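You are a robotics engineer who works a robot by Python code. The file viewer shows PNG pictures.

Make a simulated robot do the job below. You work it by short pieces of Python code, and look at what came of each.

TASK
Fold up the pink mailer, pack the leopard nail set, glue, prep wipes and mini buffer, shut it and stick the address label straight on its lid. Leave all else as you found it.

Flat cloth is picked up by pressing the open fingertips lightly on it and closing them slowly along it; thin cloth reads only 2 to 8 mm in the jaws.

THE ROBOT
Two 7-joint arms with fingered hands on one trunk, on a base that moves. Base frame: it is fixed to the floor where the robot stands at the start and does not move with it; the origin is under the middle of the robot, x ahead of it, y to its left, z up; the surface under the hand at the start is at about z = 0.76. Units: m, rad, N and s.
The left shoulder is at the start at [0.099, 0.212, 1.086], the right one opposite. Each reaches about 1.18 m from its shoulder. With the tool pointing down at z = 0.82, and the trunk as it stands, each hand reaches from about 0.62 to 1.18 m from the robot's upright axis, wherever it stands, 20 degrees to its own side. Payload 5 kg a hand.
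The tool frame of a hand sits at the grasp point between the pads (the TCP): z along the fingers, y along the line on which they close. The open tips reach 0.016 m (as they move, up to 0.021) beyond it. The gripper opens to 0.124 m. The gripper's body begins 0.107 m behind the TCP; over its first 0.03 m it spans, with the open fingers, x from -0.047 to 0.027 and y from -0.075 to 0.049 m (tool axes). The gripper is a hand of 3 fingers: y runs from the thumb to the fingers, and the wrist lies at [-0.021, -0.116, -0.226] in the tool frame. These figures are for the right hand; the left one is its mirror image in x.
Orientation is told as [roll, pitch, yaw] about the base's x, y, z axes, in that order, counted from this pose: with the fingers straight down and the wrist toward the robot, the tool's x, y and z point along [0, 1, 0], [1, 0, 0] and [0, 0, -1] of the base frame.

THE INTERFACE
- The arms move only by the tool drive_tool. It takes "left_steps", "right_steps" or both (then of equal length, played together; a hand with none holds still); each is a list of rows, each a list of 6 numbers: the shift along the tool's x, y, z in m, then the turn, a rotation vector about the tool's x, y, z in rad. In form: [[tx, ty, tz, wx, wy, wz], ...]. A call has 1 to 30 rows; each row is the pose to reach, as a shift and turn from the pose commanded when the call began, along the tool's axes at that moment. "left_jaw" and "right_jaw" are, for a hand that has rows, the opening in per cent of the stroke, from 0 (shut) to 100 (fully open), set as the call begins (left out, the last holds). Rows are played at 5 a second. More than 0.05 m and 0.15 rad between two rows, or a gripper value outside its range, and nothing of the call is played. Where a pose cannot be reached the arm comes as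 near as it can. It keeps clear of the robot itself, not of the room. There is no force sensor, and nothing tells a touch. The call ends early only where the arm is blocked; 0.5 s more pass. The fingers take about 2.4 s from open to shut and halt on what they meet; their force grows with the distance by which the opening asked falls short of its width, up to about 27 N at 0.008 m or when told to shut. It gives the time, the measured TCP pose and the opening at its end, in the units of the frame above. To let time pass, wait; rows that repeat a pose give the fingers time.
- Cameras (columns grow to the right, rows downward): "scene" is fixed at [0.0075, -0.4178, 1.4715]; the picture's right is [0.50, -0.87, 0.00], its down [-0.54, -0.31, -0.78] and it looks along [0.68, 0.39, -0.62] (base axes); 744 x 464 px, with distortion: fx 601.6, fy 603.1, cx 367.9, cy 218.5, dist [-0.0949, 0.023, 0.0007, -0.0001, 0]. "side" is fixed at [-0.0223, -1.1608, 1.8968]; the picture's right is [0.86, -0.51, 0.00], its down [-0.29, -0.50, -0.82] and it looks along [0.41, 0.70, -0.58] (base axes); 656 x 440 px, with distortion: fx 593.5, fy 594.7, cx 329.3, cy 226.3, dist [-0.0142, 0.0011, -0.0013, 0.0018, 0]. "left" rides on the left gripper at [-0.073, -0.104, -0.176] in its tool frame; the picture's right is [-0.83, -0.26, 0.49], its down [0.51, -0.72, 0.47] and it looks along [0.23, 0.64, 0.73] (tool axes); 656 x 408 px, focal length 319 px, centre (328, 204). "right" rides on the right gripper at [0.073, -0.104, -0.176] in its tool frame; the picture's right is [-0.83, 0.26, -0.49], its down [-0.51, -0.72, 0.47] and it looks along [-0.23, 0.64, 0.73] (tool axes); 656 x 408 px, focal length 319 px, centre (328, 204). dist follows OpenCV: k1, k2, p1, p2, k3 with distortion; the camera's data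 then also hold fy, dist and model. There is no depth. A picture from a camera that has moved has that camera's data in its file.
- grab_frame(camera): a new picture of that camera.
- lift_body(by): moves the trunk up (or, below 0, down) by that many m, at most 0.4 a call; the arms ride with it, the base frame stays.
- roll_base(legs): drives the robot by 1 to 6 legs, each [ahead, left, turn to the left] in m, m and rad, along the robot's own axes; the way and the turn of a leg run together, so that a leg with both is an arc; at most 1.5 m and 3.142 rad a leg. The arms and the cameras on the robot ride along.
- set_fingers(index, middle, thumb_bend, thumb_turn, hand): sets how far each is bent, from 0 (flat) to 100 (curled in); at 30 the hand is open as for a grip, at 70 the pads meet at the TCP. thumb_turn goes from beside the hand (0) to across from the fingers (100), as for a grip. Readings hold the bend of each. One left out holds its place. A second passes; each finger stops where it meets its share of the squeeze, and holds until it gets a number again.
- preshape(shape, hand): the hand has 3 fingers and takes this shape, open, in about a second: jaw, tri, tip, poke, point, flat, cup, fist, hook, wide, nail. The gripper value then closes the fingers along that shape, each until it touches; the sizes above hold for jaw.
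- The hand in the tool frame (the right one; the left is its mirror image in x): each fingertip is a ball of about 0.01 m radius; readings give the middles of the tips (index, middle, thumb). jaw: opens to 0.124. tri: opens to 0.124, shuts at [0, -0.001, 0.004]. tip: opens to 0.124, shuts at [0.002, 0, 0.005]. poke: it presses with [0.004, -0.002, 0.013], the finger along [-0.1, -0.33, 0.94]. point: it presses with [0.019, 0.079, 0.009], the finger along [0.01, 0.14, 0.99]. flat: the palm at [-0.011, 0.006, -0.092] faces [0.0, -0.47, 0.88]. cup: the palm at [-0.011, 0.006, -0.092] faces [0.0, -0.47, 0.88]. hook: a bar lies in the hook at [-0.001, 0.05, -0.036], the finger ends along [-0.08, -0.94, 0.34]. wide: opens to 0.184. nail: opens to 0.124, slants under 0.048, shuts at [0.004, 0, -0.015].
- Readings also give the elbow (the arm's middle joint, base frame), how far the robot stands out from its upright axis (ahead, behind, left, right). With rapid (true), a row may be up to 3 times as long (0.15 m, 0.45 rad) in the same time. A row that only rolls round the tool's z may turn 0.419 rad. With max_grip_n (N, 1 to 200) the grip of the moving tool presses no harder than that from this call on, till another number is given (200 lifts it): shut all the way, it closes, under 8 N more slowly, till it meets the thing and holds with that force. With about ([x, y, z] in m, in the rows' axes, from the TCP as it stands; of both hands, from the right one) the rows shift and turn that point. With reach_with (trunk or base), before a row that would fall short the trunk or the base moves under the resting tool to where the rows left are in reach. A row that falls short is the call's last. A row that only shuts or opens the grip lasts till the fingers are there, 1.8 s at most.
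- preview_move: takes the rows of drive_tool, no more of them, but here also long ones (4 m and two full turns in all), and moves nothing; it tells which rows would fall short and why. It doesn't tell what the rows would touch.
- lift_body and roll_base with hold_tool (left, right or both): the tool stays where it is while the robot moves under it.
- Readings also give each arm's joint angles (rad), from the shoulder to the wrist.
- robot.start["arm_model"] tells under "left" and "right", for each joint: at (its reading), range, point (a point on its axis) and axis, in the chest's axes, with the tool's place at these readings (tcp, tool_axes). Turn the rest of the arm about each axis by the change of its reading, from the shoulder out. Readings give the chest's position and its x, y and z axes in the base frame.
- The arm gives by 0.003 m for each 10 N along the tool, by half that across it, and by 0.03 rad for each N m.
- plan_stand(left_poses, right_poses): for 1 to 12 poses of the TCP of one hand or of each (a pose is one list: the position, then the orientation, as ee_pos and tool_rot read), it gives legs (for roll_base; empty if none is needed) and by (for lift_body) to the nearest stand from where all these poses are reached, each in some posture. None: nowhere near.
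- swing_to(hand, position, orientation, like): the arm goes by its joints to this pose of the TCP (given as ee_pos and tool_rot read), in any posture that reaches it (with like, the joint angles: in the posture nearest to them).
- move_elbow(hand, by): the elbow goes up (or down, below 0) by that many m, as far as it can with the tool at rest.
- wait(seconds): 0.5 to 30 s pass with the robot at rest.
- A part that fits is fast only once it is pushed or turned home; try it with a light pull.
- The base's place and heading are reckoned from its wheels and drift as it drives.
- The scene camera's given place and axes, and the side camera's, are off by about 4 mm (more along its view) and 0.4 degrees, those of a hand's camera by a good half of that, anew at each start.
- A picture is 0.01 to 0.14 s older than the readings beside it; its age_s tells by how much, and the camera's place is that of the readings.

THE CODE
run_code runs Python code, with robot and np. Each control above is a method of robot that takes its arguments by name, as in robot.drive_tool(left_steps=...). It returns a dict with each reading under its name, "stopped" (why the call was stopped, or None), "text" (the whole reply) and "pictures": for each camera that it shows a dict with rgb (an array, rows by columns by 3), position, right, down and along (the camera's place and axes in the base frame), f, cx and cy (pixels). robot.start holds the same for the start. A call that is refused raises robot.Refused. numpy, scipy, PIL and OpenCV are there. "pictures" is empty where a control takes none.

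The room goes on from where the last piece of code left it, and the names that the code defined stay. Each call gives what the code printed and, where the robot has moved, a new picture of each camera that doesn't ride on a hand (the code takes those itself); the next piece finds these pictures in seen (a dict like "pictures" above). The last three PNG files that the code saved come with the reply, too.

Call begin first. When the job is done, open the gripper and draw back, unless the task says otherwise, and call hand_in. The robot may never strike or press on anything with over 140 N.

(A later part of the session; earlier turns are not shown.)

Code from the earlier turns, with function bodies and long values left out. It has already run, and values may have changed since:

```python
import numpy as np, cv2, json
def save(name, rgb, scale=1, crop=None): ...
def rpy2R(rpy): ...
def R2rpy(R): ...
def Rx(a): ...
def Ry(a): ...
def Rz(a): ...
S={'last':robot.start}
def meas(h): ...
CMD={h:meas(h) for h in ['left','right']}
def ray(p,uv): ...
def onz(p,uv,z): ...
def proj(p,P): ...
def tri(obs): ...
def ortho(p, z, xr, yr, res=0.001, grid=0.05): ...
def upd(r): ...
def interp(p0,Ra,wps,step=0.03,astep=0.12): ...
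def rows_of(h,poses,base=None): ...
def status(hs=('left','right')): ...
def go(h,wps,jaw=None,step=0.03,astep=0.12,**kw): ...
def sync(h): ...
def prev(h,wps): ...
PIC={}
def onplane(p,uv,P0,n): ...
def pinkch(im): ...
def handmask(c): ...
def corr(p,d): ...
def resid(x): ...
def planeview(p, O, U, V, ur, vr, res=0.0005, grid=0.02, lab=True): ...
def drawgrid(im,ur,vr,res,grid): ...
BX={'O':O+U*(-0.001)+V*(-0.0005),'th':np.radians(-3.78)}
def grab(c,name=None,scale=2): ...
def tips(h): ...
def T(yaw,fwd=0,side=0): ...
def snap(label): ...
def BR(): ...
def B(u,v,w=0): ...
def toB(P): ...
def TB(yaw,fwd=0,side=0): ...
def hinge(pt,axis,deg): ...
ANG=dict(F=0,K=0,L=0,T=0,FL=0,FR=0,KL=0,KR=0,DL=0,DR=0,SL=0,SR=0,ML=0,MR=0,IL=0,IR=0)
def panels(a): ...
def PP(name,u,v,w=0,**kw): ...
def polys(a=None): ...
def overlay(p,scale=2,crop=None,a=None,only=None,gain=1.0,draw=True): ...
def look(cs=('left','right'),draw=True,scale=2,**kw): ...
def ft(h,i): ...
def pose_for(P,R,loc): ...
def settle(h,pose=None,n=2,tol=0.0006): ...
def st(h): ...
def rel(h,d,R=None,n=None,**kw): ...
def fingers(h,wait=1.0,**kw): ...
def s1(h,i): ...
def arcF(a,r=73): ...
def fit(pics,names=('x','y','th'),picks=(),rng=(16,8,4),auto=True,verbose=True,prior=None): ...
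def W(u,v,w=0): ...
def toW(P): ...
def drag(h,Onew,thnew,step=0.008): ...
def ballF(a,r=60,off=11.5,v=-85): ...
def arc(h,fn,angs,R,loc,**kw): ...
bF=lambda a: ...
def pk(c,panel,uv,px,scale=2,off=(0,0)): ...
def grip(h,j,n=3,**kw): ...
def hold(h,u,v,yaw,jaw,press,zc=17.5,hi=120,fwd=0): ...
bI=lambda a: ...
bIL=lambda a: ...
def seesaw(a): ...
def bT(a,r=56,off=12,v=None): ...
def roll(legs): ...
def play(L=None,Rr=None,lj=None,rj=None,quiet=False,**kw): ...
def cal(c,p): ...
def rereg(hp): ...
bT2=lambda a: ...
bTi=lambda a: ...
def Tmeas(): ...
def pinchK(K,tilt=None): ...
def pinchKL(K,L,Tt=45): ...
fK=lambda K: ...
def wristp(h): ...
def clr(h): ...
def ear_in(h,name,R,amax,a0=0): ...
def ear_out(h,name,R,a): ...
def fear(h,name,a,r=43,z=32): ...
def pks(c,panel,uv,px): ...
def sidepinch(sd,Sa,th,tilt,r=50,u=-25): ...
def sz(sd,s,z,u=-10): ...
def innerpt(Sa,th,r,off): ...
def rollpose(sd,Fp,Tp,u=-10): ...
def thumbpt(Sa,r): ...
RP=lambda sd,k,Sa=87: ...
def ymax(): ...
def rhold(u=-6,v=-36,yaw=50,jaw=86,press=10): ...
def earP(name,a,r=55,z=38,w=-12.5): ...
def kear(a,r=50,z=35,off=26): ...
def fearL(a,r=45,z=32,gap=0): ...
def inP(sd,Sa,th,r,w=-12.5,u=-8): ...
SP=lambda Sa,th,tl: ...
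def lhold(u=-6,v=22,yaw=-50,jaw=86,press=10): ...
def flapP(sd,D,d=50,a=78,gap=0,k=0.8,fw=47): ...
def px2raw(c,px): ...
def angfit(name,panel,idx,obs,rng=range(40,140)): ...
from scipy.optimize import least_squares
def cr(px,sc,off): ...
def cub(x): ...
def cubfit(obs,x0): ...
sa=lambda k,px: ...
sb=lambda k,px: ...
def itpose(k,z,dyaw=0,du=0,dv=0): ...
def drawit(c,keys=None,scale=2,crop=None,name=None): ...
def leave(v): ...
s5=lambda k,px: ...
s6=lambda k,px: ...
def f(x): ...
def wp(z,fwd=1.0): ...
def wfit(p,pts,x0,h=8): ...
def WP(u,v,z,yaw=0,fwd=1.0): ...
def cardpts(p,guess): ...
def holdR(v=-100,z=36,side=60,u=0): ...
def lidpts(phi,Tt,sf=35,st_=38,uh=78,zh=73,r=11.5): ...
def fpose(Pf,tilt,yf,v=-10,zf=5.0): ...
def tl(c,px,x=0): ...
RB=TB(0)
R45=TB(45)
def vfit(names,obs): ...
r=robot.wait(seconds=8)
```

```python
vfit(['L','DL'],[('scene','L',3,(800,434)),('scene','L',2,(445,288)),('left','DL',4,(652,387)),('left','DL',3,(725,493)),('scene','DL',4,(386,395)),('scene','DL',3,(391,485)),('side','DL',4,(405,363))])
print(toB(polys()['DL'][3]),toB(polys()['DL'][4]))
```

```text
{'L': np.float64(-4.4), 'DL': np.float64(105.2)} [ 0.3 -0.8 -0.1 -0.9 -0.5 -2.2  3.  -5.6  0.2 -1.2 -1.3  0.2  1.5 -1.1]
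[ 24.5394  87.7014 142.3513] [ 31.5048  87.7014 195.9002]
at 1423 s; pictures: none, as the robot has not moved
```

```python
R55=TB(0,55)
wps=[(B(-10,150,152),TB(-50,48)),(B(-30,110,152),TB(-20,52)),(B(-25,56,152),R55),(B(10,55,150),R55)]
print(prev('left',wps+[(B(34,55,150),R55),(B(34,78,150),R55)]))
go('left',wps,step=0.025,quiet=True); settle('left'); st('left'); print(ymax())
go('left',[(B(34,55,150),R55)],step=0.01,quiet=True); st('left')
look(['scene','right','left'])
```

```text
every row is in reach
left fingertips at the last pose, as now bent (base frame): [[0.562, 0.032, 0.911], [0.566, 0.055, 0.912], [0.558, 0.044, 0.912]]
left tcpB [  8.9  55.4 147.8] err [-1.1  0.4 -2.2] ang [-0. -0. -0.] tipsB [[14.4, 49.2, 148.5], [16.5, 73.3, 150.0], [9.7, 60.3, 150.9]] loc [[-6.2, 3.7, 4.1], [17.9, 6.1, 4.9], [4.9, 3.0, -1.2]]
0.452
left tcpB [ 32.7  55.  148.9] err [-1.3 -0.  -1.1] ang [-0. -0. -0.] tipsB [[38.1, 48.8, 149.6], [40.2, 72.9, 151.1], [33.4, 59.9, 152.0]] loc [[-6.2, 3.7, 4.1], [17.9, 6.1, 4.9], [4.9, 3.0, -1.2]]
at 1429 s; pictures: scene, side, v_scene.png, v_right.png, v_left.png
```

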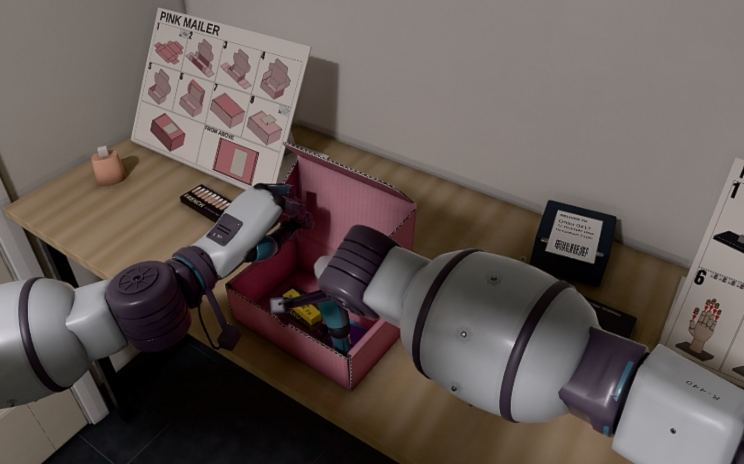

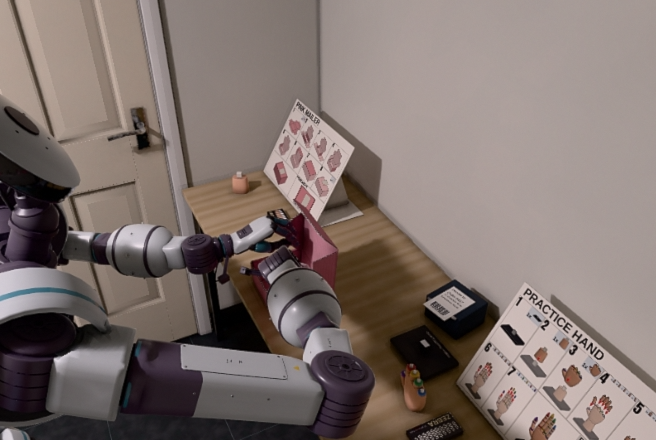

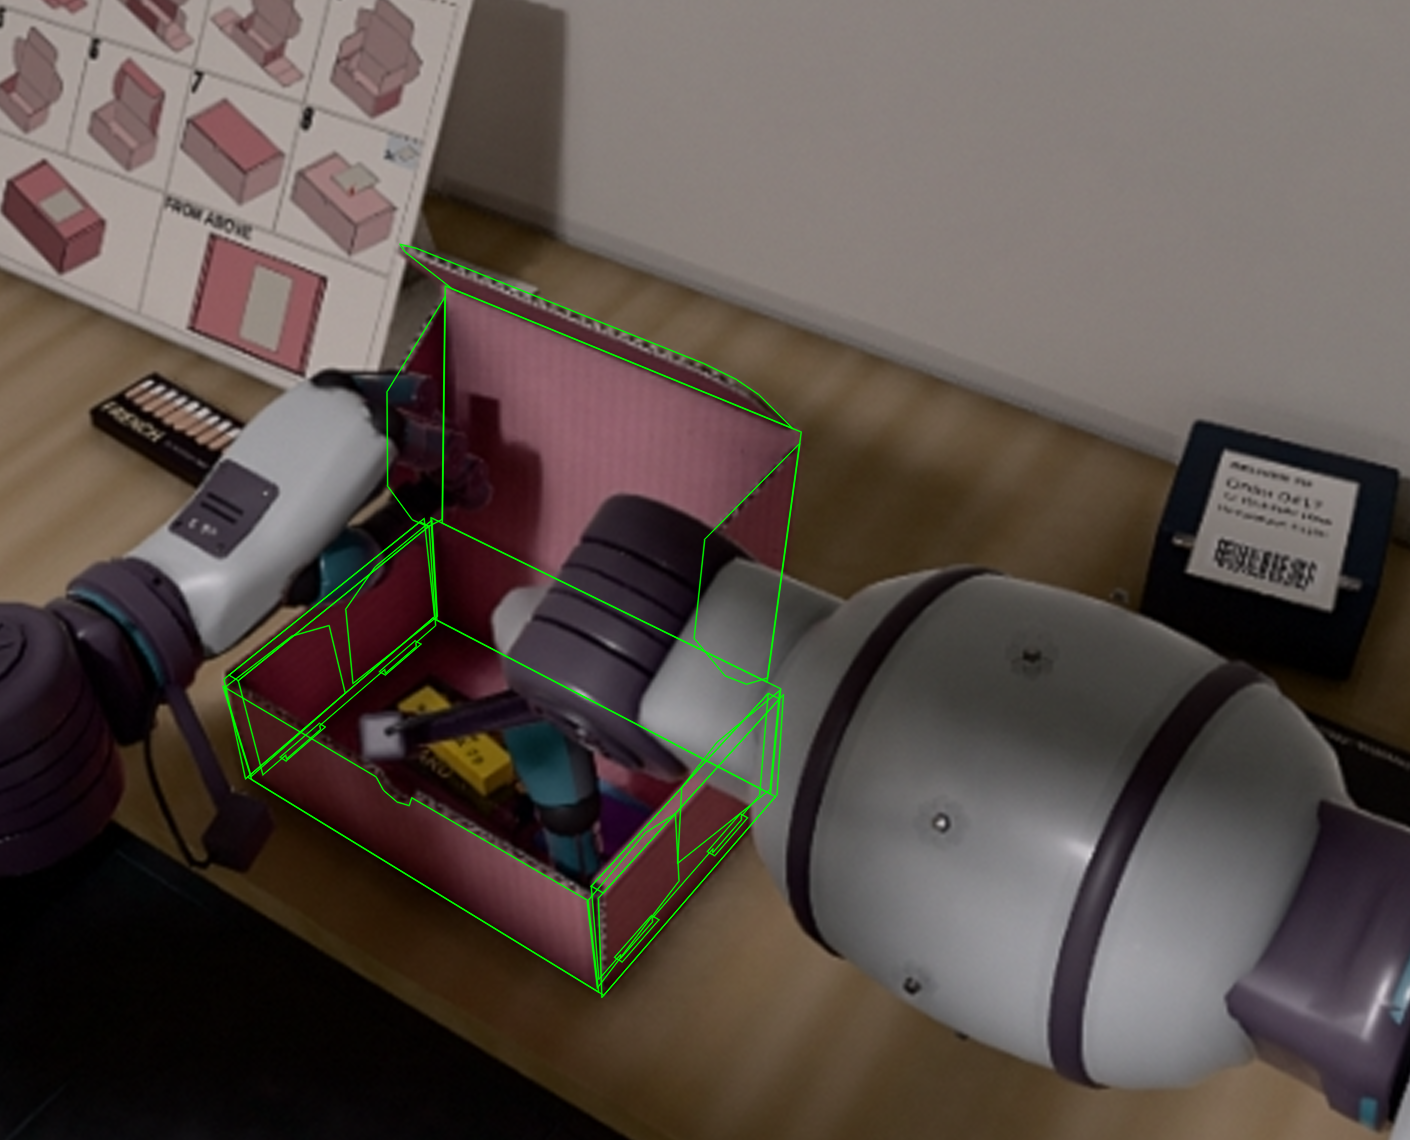

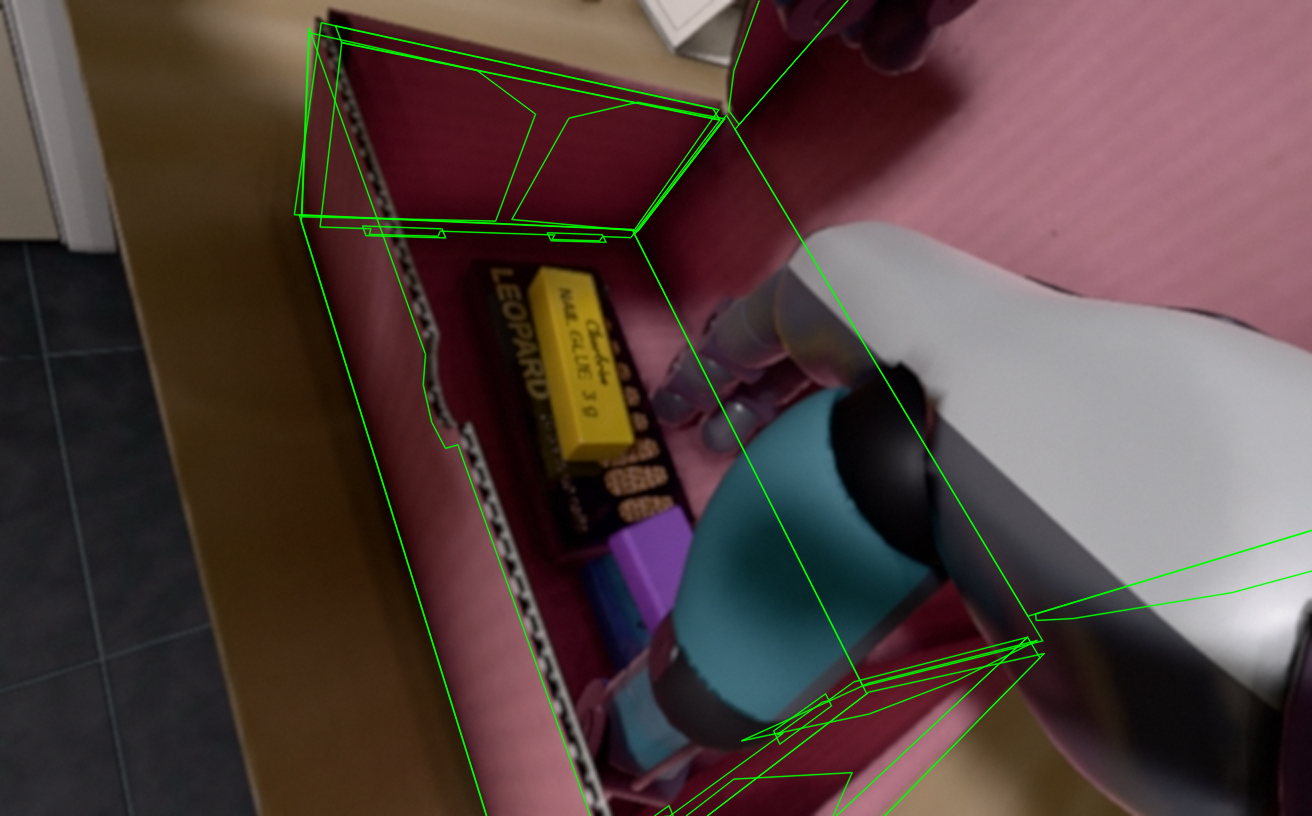

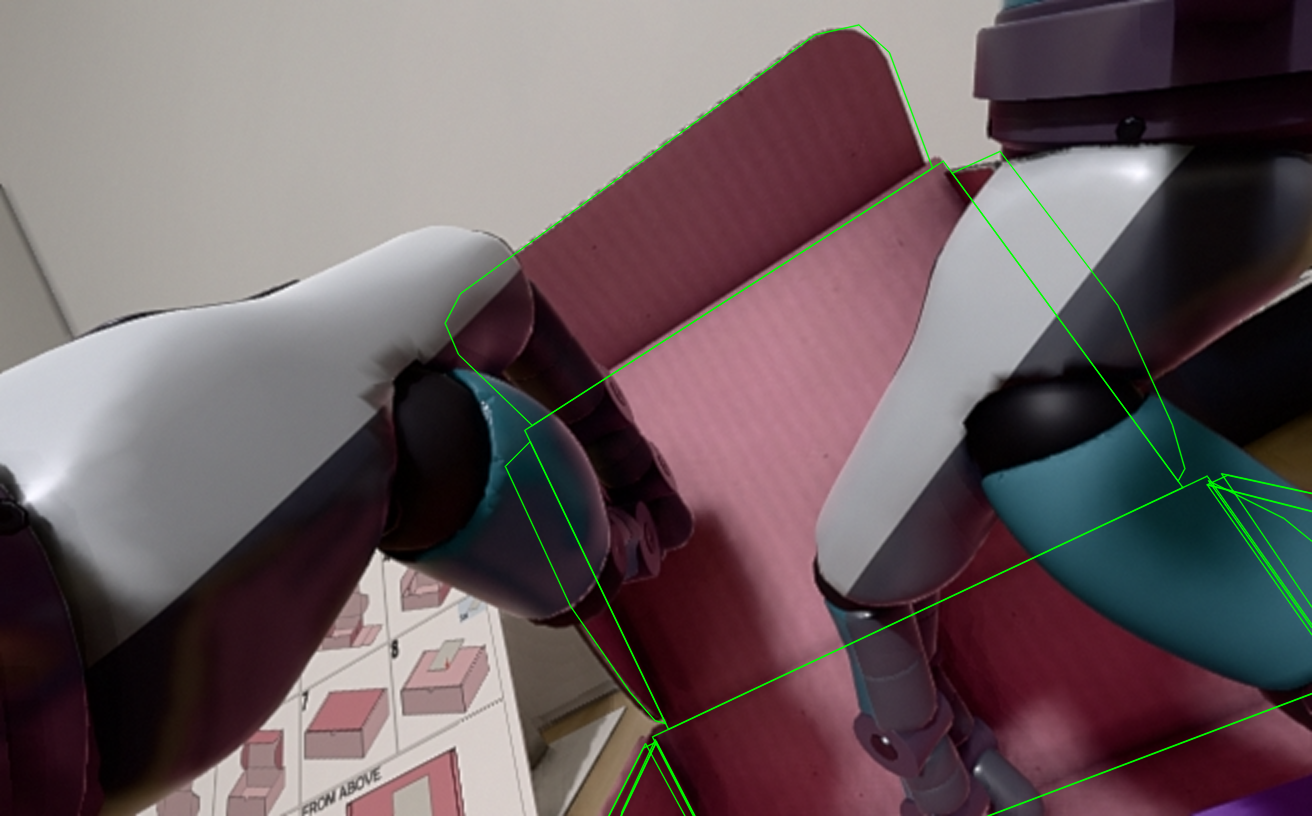

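```python
go('left',[(B(34,71,150),R55)],step=0.005,quiet=True); st('left')
go('left',[(B(34,55,150),R55),(B(-10,55,152),R55),(B(-50,100,160),TB(-10,40)),(B(-80,179,135),RB)],step=0.02,quiet=True); settle('left')
ANG['DL']=96
look(['scene','side','left'])
```

```text
left tcpB [ 32.2  71.5 146.8] err [-1.8  0.5 -3.2] ang [-0. -0. -0.] tipsB [[37.7, 65.3, 147.5], [39.8, 89.4, 149.0], [33.0, 76.4, 149.9]] loc [[-6.2, 3.7, 4.1], [17.9, 6.1, 4.9], [4.9, 3.0, -1.2]]
SHORT: ['left hand out of reach, approached as far as the arm can: row 10 (row 10: joint 3, 5 at its end (1 is at the shoulder); short by 0.007 m and 0.07 rad)']
left tcpB [-57.9 118.4 151.9] err [ 22.1 -60.6  16.9] ang [ -5.5 -30.2  -6.9] tipsB [[-53.5, 111.6, 150.4], [-48.0, 135.2, 150.5], [-56.8, 124.2, 154.0]] loc [[-6.2, 3.7, 4.1], [17.9, 6.1, 4.9], [5.8, 1.5, -1.7]]
at 1437 s; pictures: scene, side, v_scene.png, v_side.png, v_left.png
```

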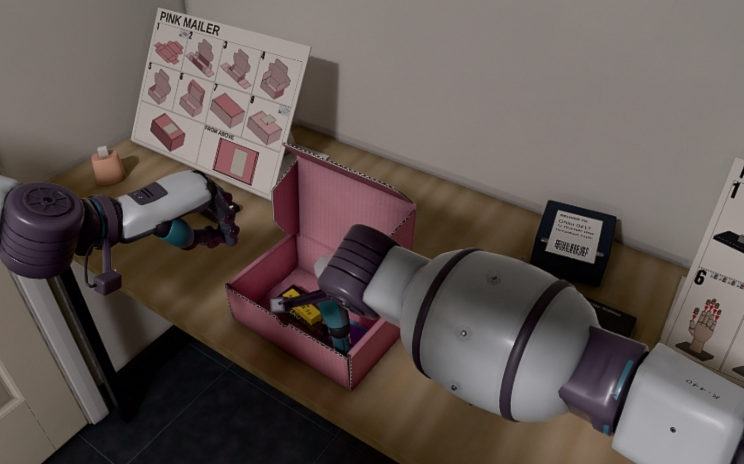

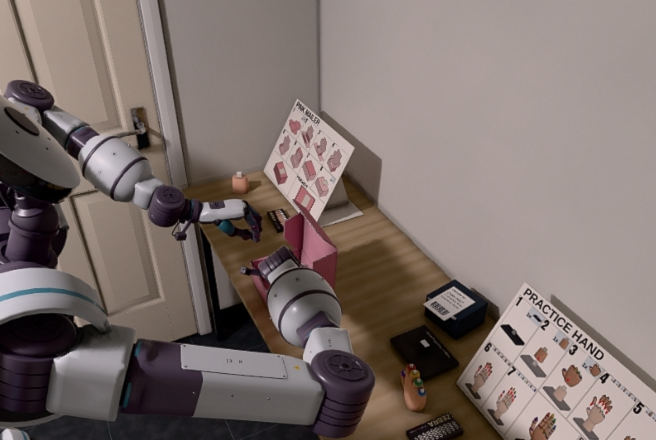

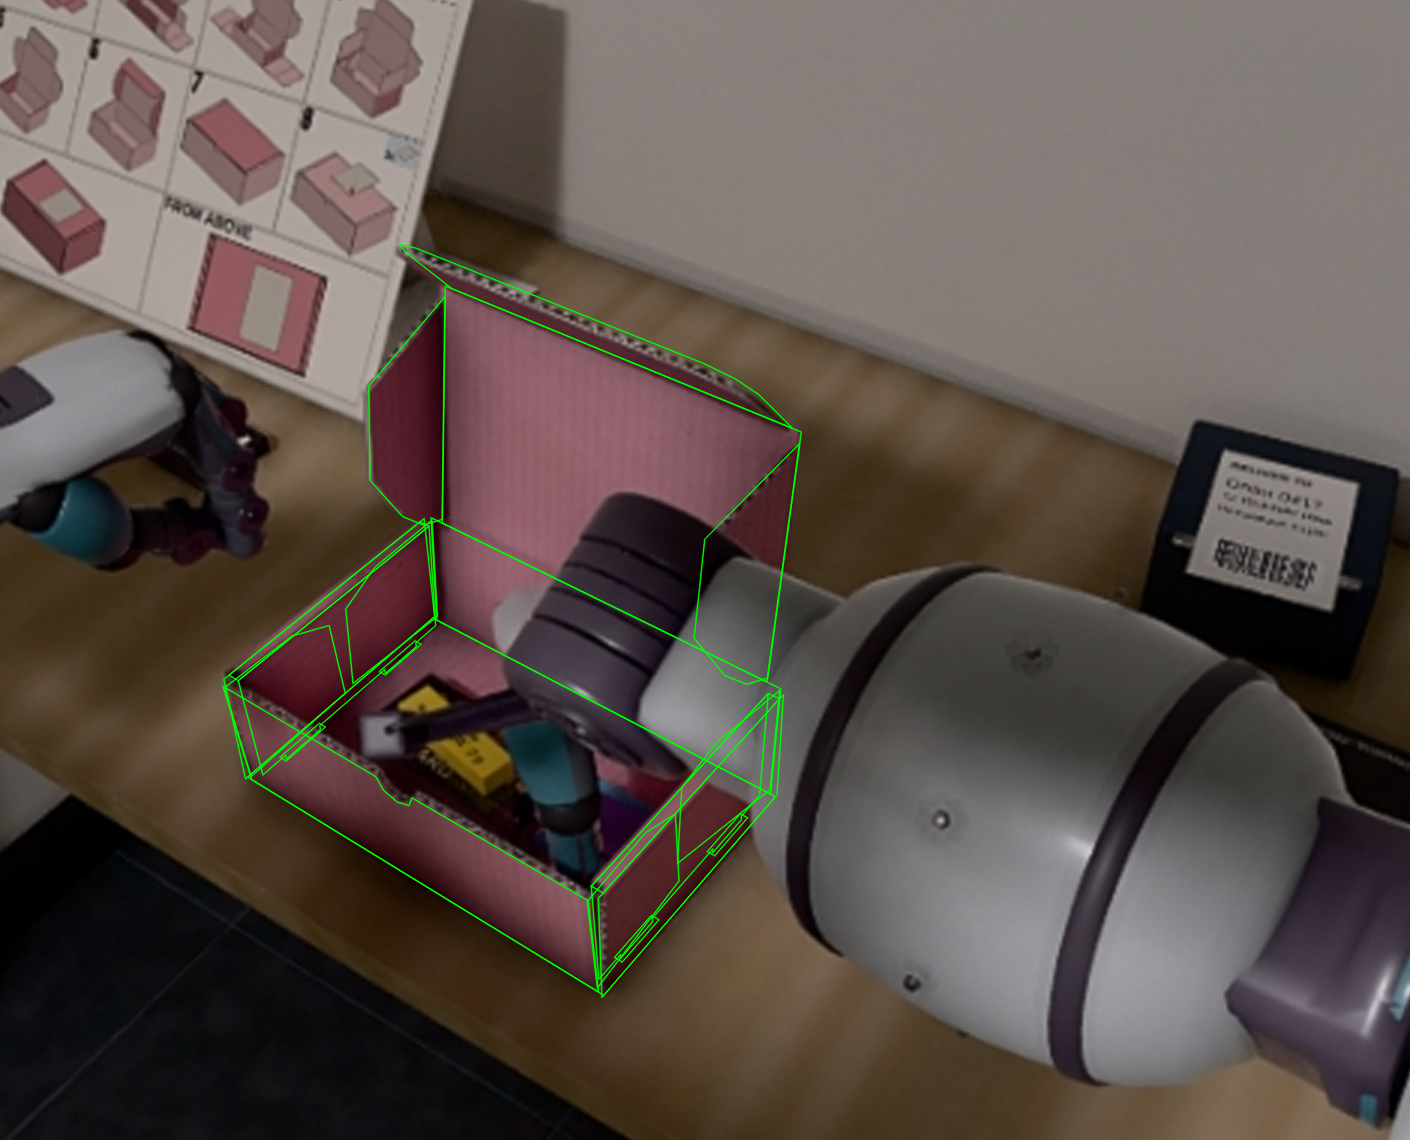

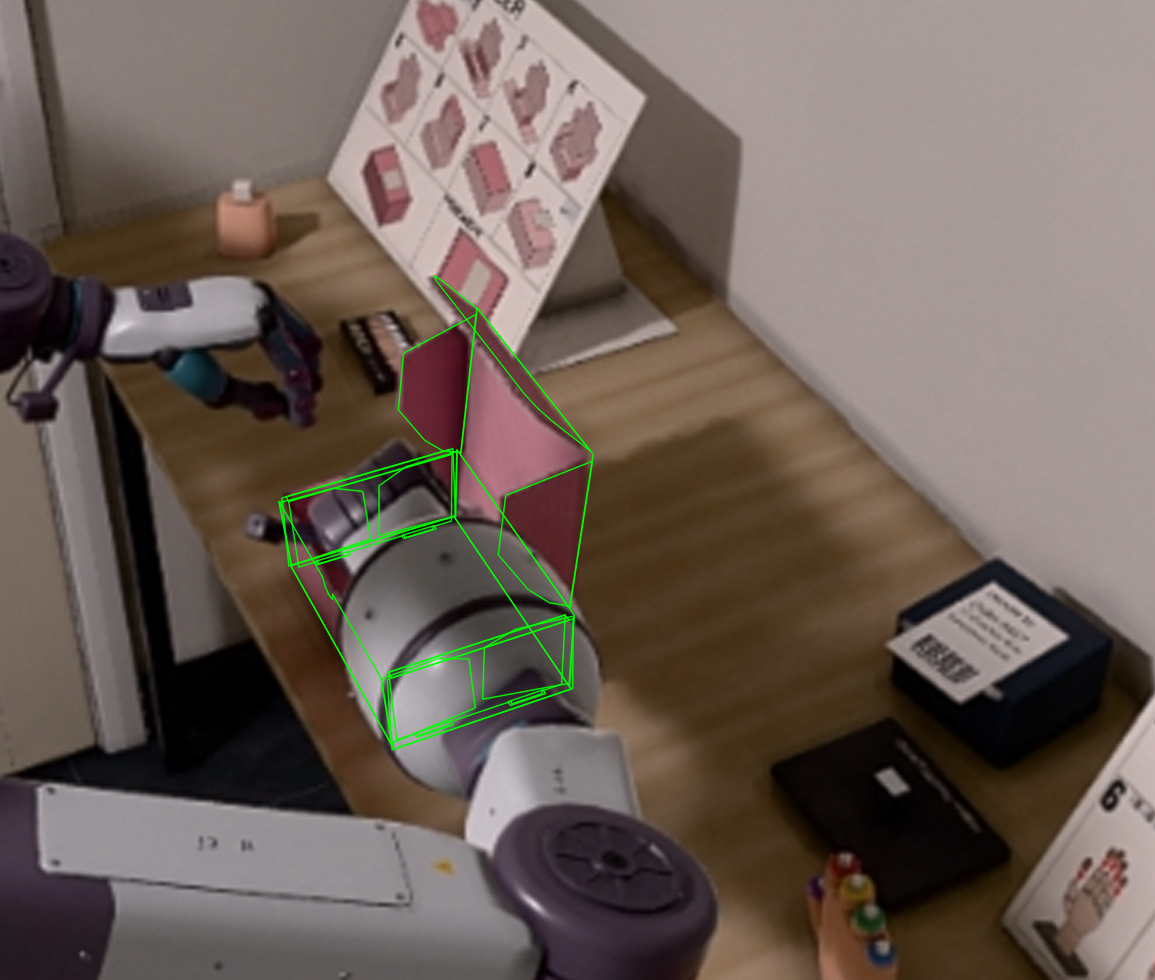

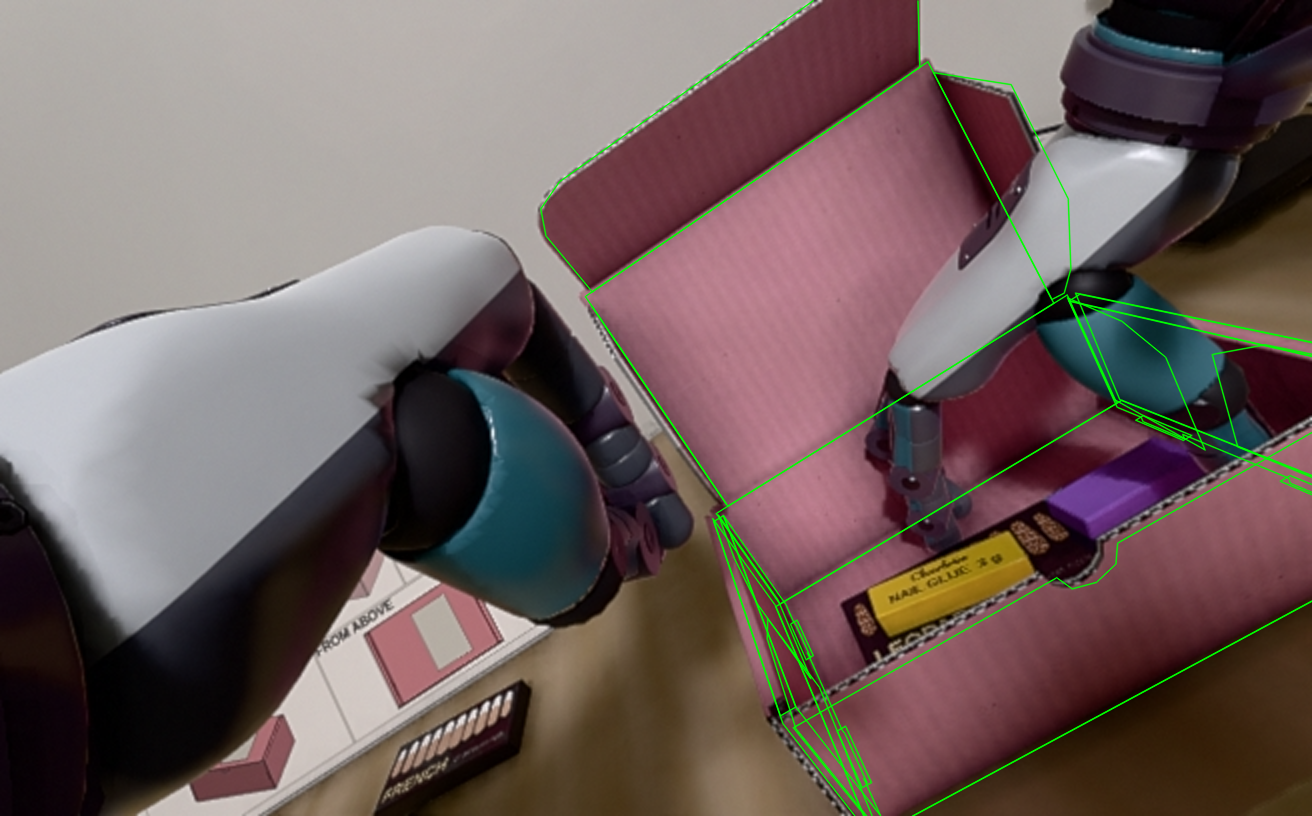

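```python
print(S['last']['text'][-1800:])
print(robot.start['arm_model']['left']['range'])
print(ymax(), toB(CMD['left'][0]))
```

```text
time: 1436.6
left_ee_pos: [0.4679, 0.0878, 0.9127]
left_tool_rot: [-0.019, -0.535, -0.204]
left_finger_gap: 0.0
left_shape: jaw
left_bend: [71.0, 71.0, 72.0, 100.0]
left_fingertips: [[-0.0062, 0.0037, 0.0041], [0.0179, 0.0061, 0.0049], [0.0058, 0.0015, -0.0017]]
left_joint angles: [2.473, 1.361, -2.548, 2.32, 2.866, 0.702, -1.288]
left_elbow: [0.0257, 0.4631, 1.2527]
left hand out of reach, approached as far as the arm can: row 10 (row 10: joint 3, 5 at its end (1 is at the shoulder); short by 0.007 m and 0.07 rad)
right_ee_pos: [0.5101, -0.0697, 0.7761]
right_tool_rot: [-0.005, -0.015, 0.699]
right_finger_gap: 0.1072
right_shape: jaw
right_bend: [35.0, 35.0, 36.0, 98.0]
right_fingertips: [[0.0077, 0.0638, 0.0052], [-0.0162, 0.0646, 0.0042], [-0.0013, -0.0644, 0.0029]]
right_joint angles: [1.682, 0.428, -1.63, 1.792, 0.688, -0.974, 0.895]
right_elbow: [0.3279, -0.5877, 1.0677]
left joints allow a turn about the tool's z of: [0.524, 0.0]
trunk travel left (down, up): [-0.429, 0.134]
robot x, y, heading: [-0.1635, -0.2122, 0.008]
stands out: [0.766, 0.261, 0.764, 0.449]
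chest position: [-0.1101, -0.2134, 1.2435]
chest axes: [[0.887, 0.0059, -0.4617], [-0.0065, 1.0, 0.0003], [0.4617, 0.0027, 0.887]]
[[-1.15192, 2.96706], [-0.40143, 2.56563], [-2.56563, 2.56563], [0.03491, 2.51327], [-2.86234, 2.86234], [-2.00713, 2.00713], [-3.00197, 3.00197]]
0.552 [-57.9459 118.4193 151.9   ]
at 1437 s; pictures: none, as the robot has not moved
```

```python
from scipy.spatial.transform import Rotation as Ro
def FK(h,q):
    M=robot.start['arm_model'][h]; L_=S['last']
    Cp=np.array(L_['chest position']); Ca=np.array(L_['chest axes']).T
    pts=[np.array(p,float) for p in M['point']]+[np.array(M['tcp'],float)]
    ax=[np.array(a,float) for a in M['axis']]; TA=np.array(M['tool_axes'],float).T
    for i in range(7):
        Rr_=Ro.from_rotvec(ax[i]*(q[i]-M['at'][i])).as_matrix()
        for j in range(i+1,8): pts[j]=pts[i]+Rr_@(pts[j]-pts[i])
        for j in range(i+1,7): ax[j]=Rr_@ax[j]
        TA=Rr_@TA
    return [Cp+Ca@p for p in pts], Ca@TA
q0=np.array(S['last']['left_joint angles']); P,Rt=FK('left',q0); print(np.round(P,3), meas('left')[0]); print(Rt.round(2),meas('left')[1].round(2))
q1=np.array([0.878,1.431,-0.616,2.08,0.967,-0.899,0.665])
for s in np.linspace(0,1,11):
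    P,Rt=FK('left',q0+(q1-q0)*s)
    cam=P[7]+Rt@np.array([-0.073,-0.104,-0.176])
    print(round(s,1),'tcpB',toB(P[7]).round(0),'wristB',toB(P[5]).round(0),'camB',toB(cam).round(0),'elbow',P[3].round(2))
```

```text
[[-0.093 -0.085  1.234]
 [-0.094 -0.002  1.234]
 [-0.067  0.139  1.247]
 [ 0.024  0.463  1.256]
 [ 0.119  0.38   1.182]
 [ 0.266  0.156  1.048]
 [ 0.316  0.145  1.027]
 [ 0.471  0.087  0.913]] [0.4679 0.0878 0.9127]
[[ 0.21  0.84  0.5 ]
 [ 0.98 -0.18 -0.12]
 [-0.01  0.51 -0.86]] [[ 0.21  0.84  0.5 ]
 [ 0.98 -0.17 -0.12]
 [-0.02  0.51 -0.86]]
0.0 tcpB [-55. 118. 152.] wristB [-265.  169.  287.] camB [-242.   70.  252.] elbow [0.02 0.46 1.26]
0.1 tcpB [-44.  70. 179.] wristB [-251.  168.  289.] camB [-241.   63.  269.] elbow [0.03 0.46 1.24]
0.2 tcpB [-46.  32. 198.] wristB [-239.  169.  292.] camB [-244.   62.  282.] elbow [0.03 0.46 1.23]
0.3 tcpB [-57.   8. 205.] wristB [-228.  173.  295.] camB [-247.   68.  291.] elbow [0.02 0.46 1.21]
0.4 tcpB [-70.  -1. 201.] wristB [-218.  181.  299.] camB [-248.   78.  296.] elbow [0.02 0.46 1.2 ]
0.5 tcpB [-81.   5. 188.] wristB [-210.  191.  304.] camB [-246.   90.  300.] elbow [0.01 0.46 1.19]
0.6 tcpB [-87.  27. 168.] wristB [-203.  204.  310.] camB [-241.  104.  301.] elbow [0.01 0.46 1.18]
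0.7 tcpB [-88.  65. 147.] wristB [-198.  220.  316.] camB [-231.  119.  301.] elbow [-0.    0.47  1.17]
0.8 tcpB [-85. 118. 128.] wristB [-195.  237.  324.] camB [-218.  136.  299.] elbow [-0.01  0.47  1.17]
0.9 tcpB [-79. 182. 118.] wristB [-193.  257.  333.] camB [-200.  156.  296.] elbow [-0.03  0.47  1.17]
1.0 tcpB [-75. 257. 118.] wristB [-192.  277.  343.] camB [-179.  183.  294.] elbow [-0.04  0.47  1.17]
at 1437 s; pictures: none, as the robot has not moved
```

```python
go('right',[(B(-2,-36,46),R45)],step=0.008,quiet=True)
grip('right',40,n=3)
go('right',[(B(-20,-38,72),R45),(B(-36,-42,112),R45),(B(-60,-110,128),R45),(B(-30,-260,150),TB(45,10,0))],step=0.025,quiet=True); st('right')
sync('left'); p,R=CMD['left']
for cand in ((B(-40,230,200),TB(-20,40)),(B(-20,220,190),TB(-10,45)),(B(0,240,180),TB(-25,45))):
    print(prev('left',[cand])[:300])
```

```text
right gap 0.0495 loc [[7.4, 34.1, 4.7], [-14.8, 34.4, 6.0], [-0.1, -36.5, 4.0]]
right tcpB [ -29.2 -260.5  150.3] err [ 0.8 -0.5  0.3] ang [-0.   0.3  0.1] tipsB [[-10.2, -230.9, 151.5], [5.9, -246.2, 150.2], [-53.8, -285.3, 140.8]] loc [[7.4, 34.1, 4.7], [-14.8, 34.4, 6.0], [-0.1, -36.0, 3.5]]
every row is in reach
left fingertips at the last pose, as now bent (base frame): [[0.496, 0.189, 0.961], [0.508, 0.209, 0.962], [0.497, 0.202, 0.964]]
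every row is in reach
left fingertips at the last pose, as now bent (base frame): [[0.517, 0.178, 0.952], [0.525, 0.199, 0.952], [0.515, 0.19, 0.954]]
every row is in reach
left fingertips at the last pose, as now bent (base frame): [[0.536, 0.195, 0.942], [0.55, 0.214, 0.942], [0.538, 0.208, 0.944]]
at 1443 s; pictures: scene, side
```

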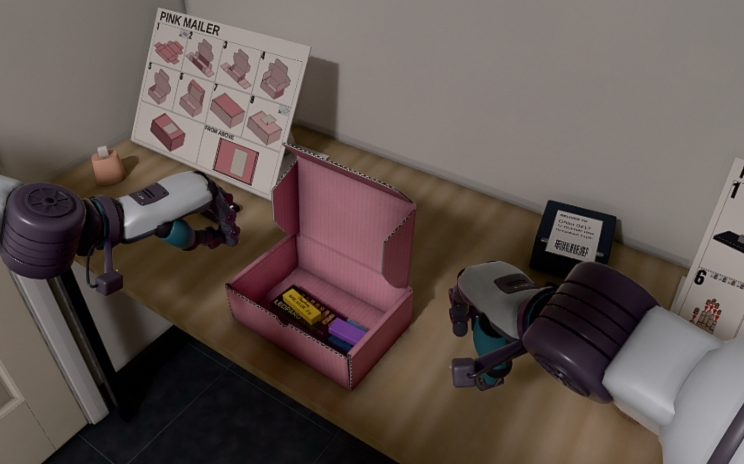

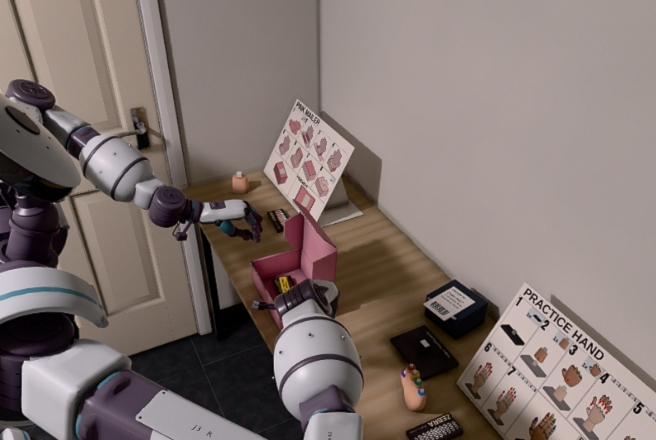

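```python
cand=(B(-55,240,200),TB(-15,42))
print(prev('left',[cand])[:100])
go('left',cand); print(ymax())
def IK(h,pose,qg):
    def f(q):
        P,Rt=FK(h,q)
        return np.concatenate([(P[7]-pose[0])*10,Ro.from_matrix(Rt.T@pose[1]).as_rotvec(),0.02*(q-qg)])
    return least_squares(f,qg).x
q0=np.array(S['last']['left_joint angles'])
tgt=(B(-80,280,190),TB(0,0)); q1=IK('left',tgt,np.array([0.9,1.43,-0.6,2.1,0.97,-0.9,0.66])); print(q0,q1.round(2))
for s in np.linspace(0,1,11):
    P,Rt=FK('left',q0+(q1-q0)*s)
    print(round(s,1),'tcpB',toB(P[7]).round(0),'wristB',toB(P[5]).round(0),'elbow',P[3].round(2))
```

```text
every row is in reach
left fingertips at the last pose, as now bent (base frame): [[0.483, 0.2, 0.96
left pos [0.4777 0.2062 0.9602] rpy [ -0.2 -41.9 -20. ] err mm [-3.6 -2.5 -0.6] ang [-0.1  0.1 -0.2] gap 0.0 q [2.22, 1.672, -2.173, 2.136, 2.098, 0.22, -0.74]
0.559
[ 2.22   1.672 -2.173  2.136  2.098  0.22  -0.74 ] [ 0.94  1.52 -0.56  2.09  1.14 -0.93  0.57]
0.0 tcpB [-57. 239. 201.] wristB [-280.  321.  291.] elbow [-0.11  0.48  1.21]
0.1 tcpB [-60. 221. 204.] wristB [-270.  322.  308.] elbow [-0.1   0.48  1.22]
0.2 tcpB [-65. 207. 204.] wristB [-259.  321.  323.] elbow [-0.1   0.48  1.23]
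0.3 tcpB [-70. 198. 201.] wristB [-248.  319.  337.] elbow [-0.09  0.48  1.23]
0.4 tcpB [-75. 195. 197.] wristB [-237.  315.  351.] elbow [-0.08  0.48  1.23]
0.5 tcpB [-79. 197. 192.] wristB [-228.  312.  364.] elbow [-0.07  0.48  1.23]
0.6 tcpB [-81. 204. 188.] wristB [-219.  308.  375.] elbow [-0.07  0.48  1.23]
0.7 tcpB [-82. 216. 185.] wristB [-211.  304.  386.] elbow [-0.06  0.48  1.23]
0.8 tcpB [-82. 233. 184.] wristB [-204.  302.  396.] elbow [-0.05  0.48  1.22]
0.9 tcpB [-81. 254. 186.] wristB [-199.  301.  406.] elbow [-0.05  0.48  1.22]
1.0 tcpB [-80. 280. 190.] wristB [-196.  301.  416.] elbow [-0.05  0.48  1.21]
at 1445 s; pictures: scene, side
```

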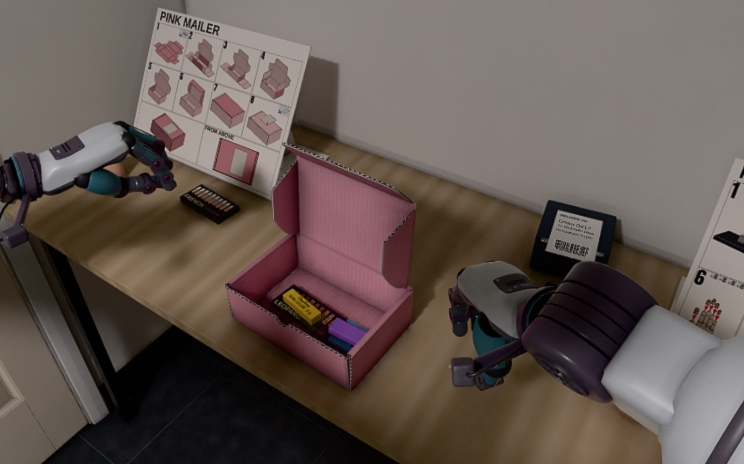

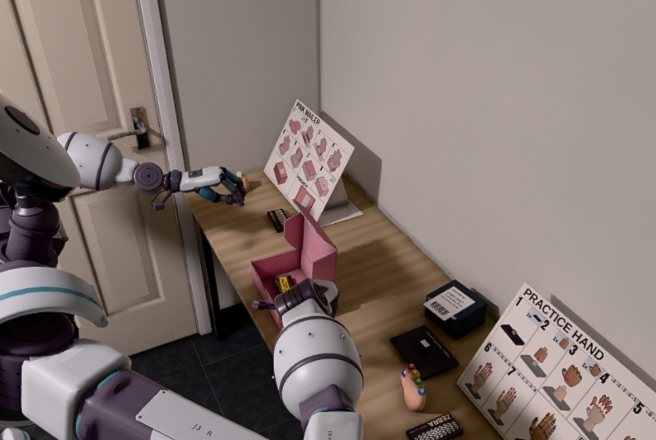

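```python
r=robot.swing_to(hand='left',position=[float(x) for x in tgt[0]],orientation=[0,0,float(BX['th'])],like=[float(x) for x in q1]); upd(r)
print(r['stopped'], r['left_joint angles'], ymax())
sync('left'); st('left')
go('left',(B(-80,179,150),TB(0)),quiet=True); settle('left')
for c in ('scene','side','right','left'): grab(c)
fit([PIC[c] for c in ('scene','side','right','left')],names=('x','y','th','L','T'))
look(['scene','right','left'])
```

```text
None [1.075, 1.529, -0.691, 2.086, 1.154, -0.93, 0.572] 0.557
left tcpB [-77.3 281.1 197.2] err [0. 0. 0.] ang [0. 0. 0.] tipsB [[-73.6, 274.9, 193.1], [-71.2, 299.0, 192.4], [-75.9, 286.8, 198.9]] loc [[-6.2, 3.7, 4.1], [17.9, 6.1, 4.9], [5.8, 1.5, -1.7]]
fit {'x': 515.2, 'y': -33.9, 'th': -5.7, 'L': -4.3, 'T': 51.3} n {'base': 124, 'F': 125, 'L': 69, 'T': 28, 'FL': 22, 'KL': 4, 'DL': 37, 'SL': 50, 'ML': 39, 'IL': 15, 'DR': 43, 'SR': 62, 'FR': 3, 'KR': 9, 'IR': 1, 'K': 10, 'MR': 9} med 0.86 picks []
at 1453 s; pictures: scene, side, v_scene.png, v_right.png, v_left.png
```

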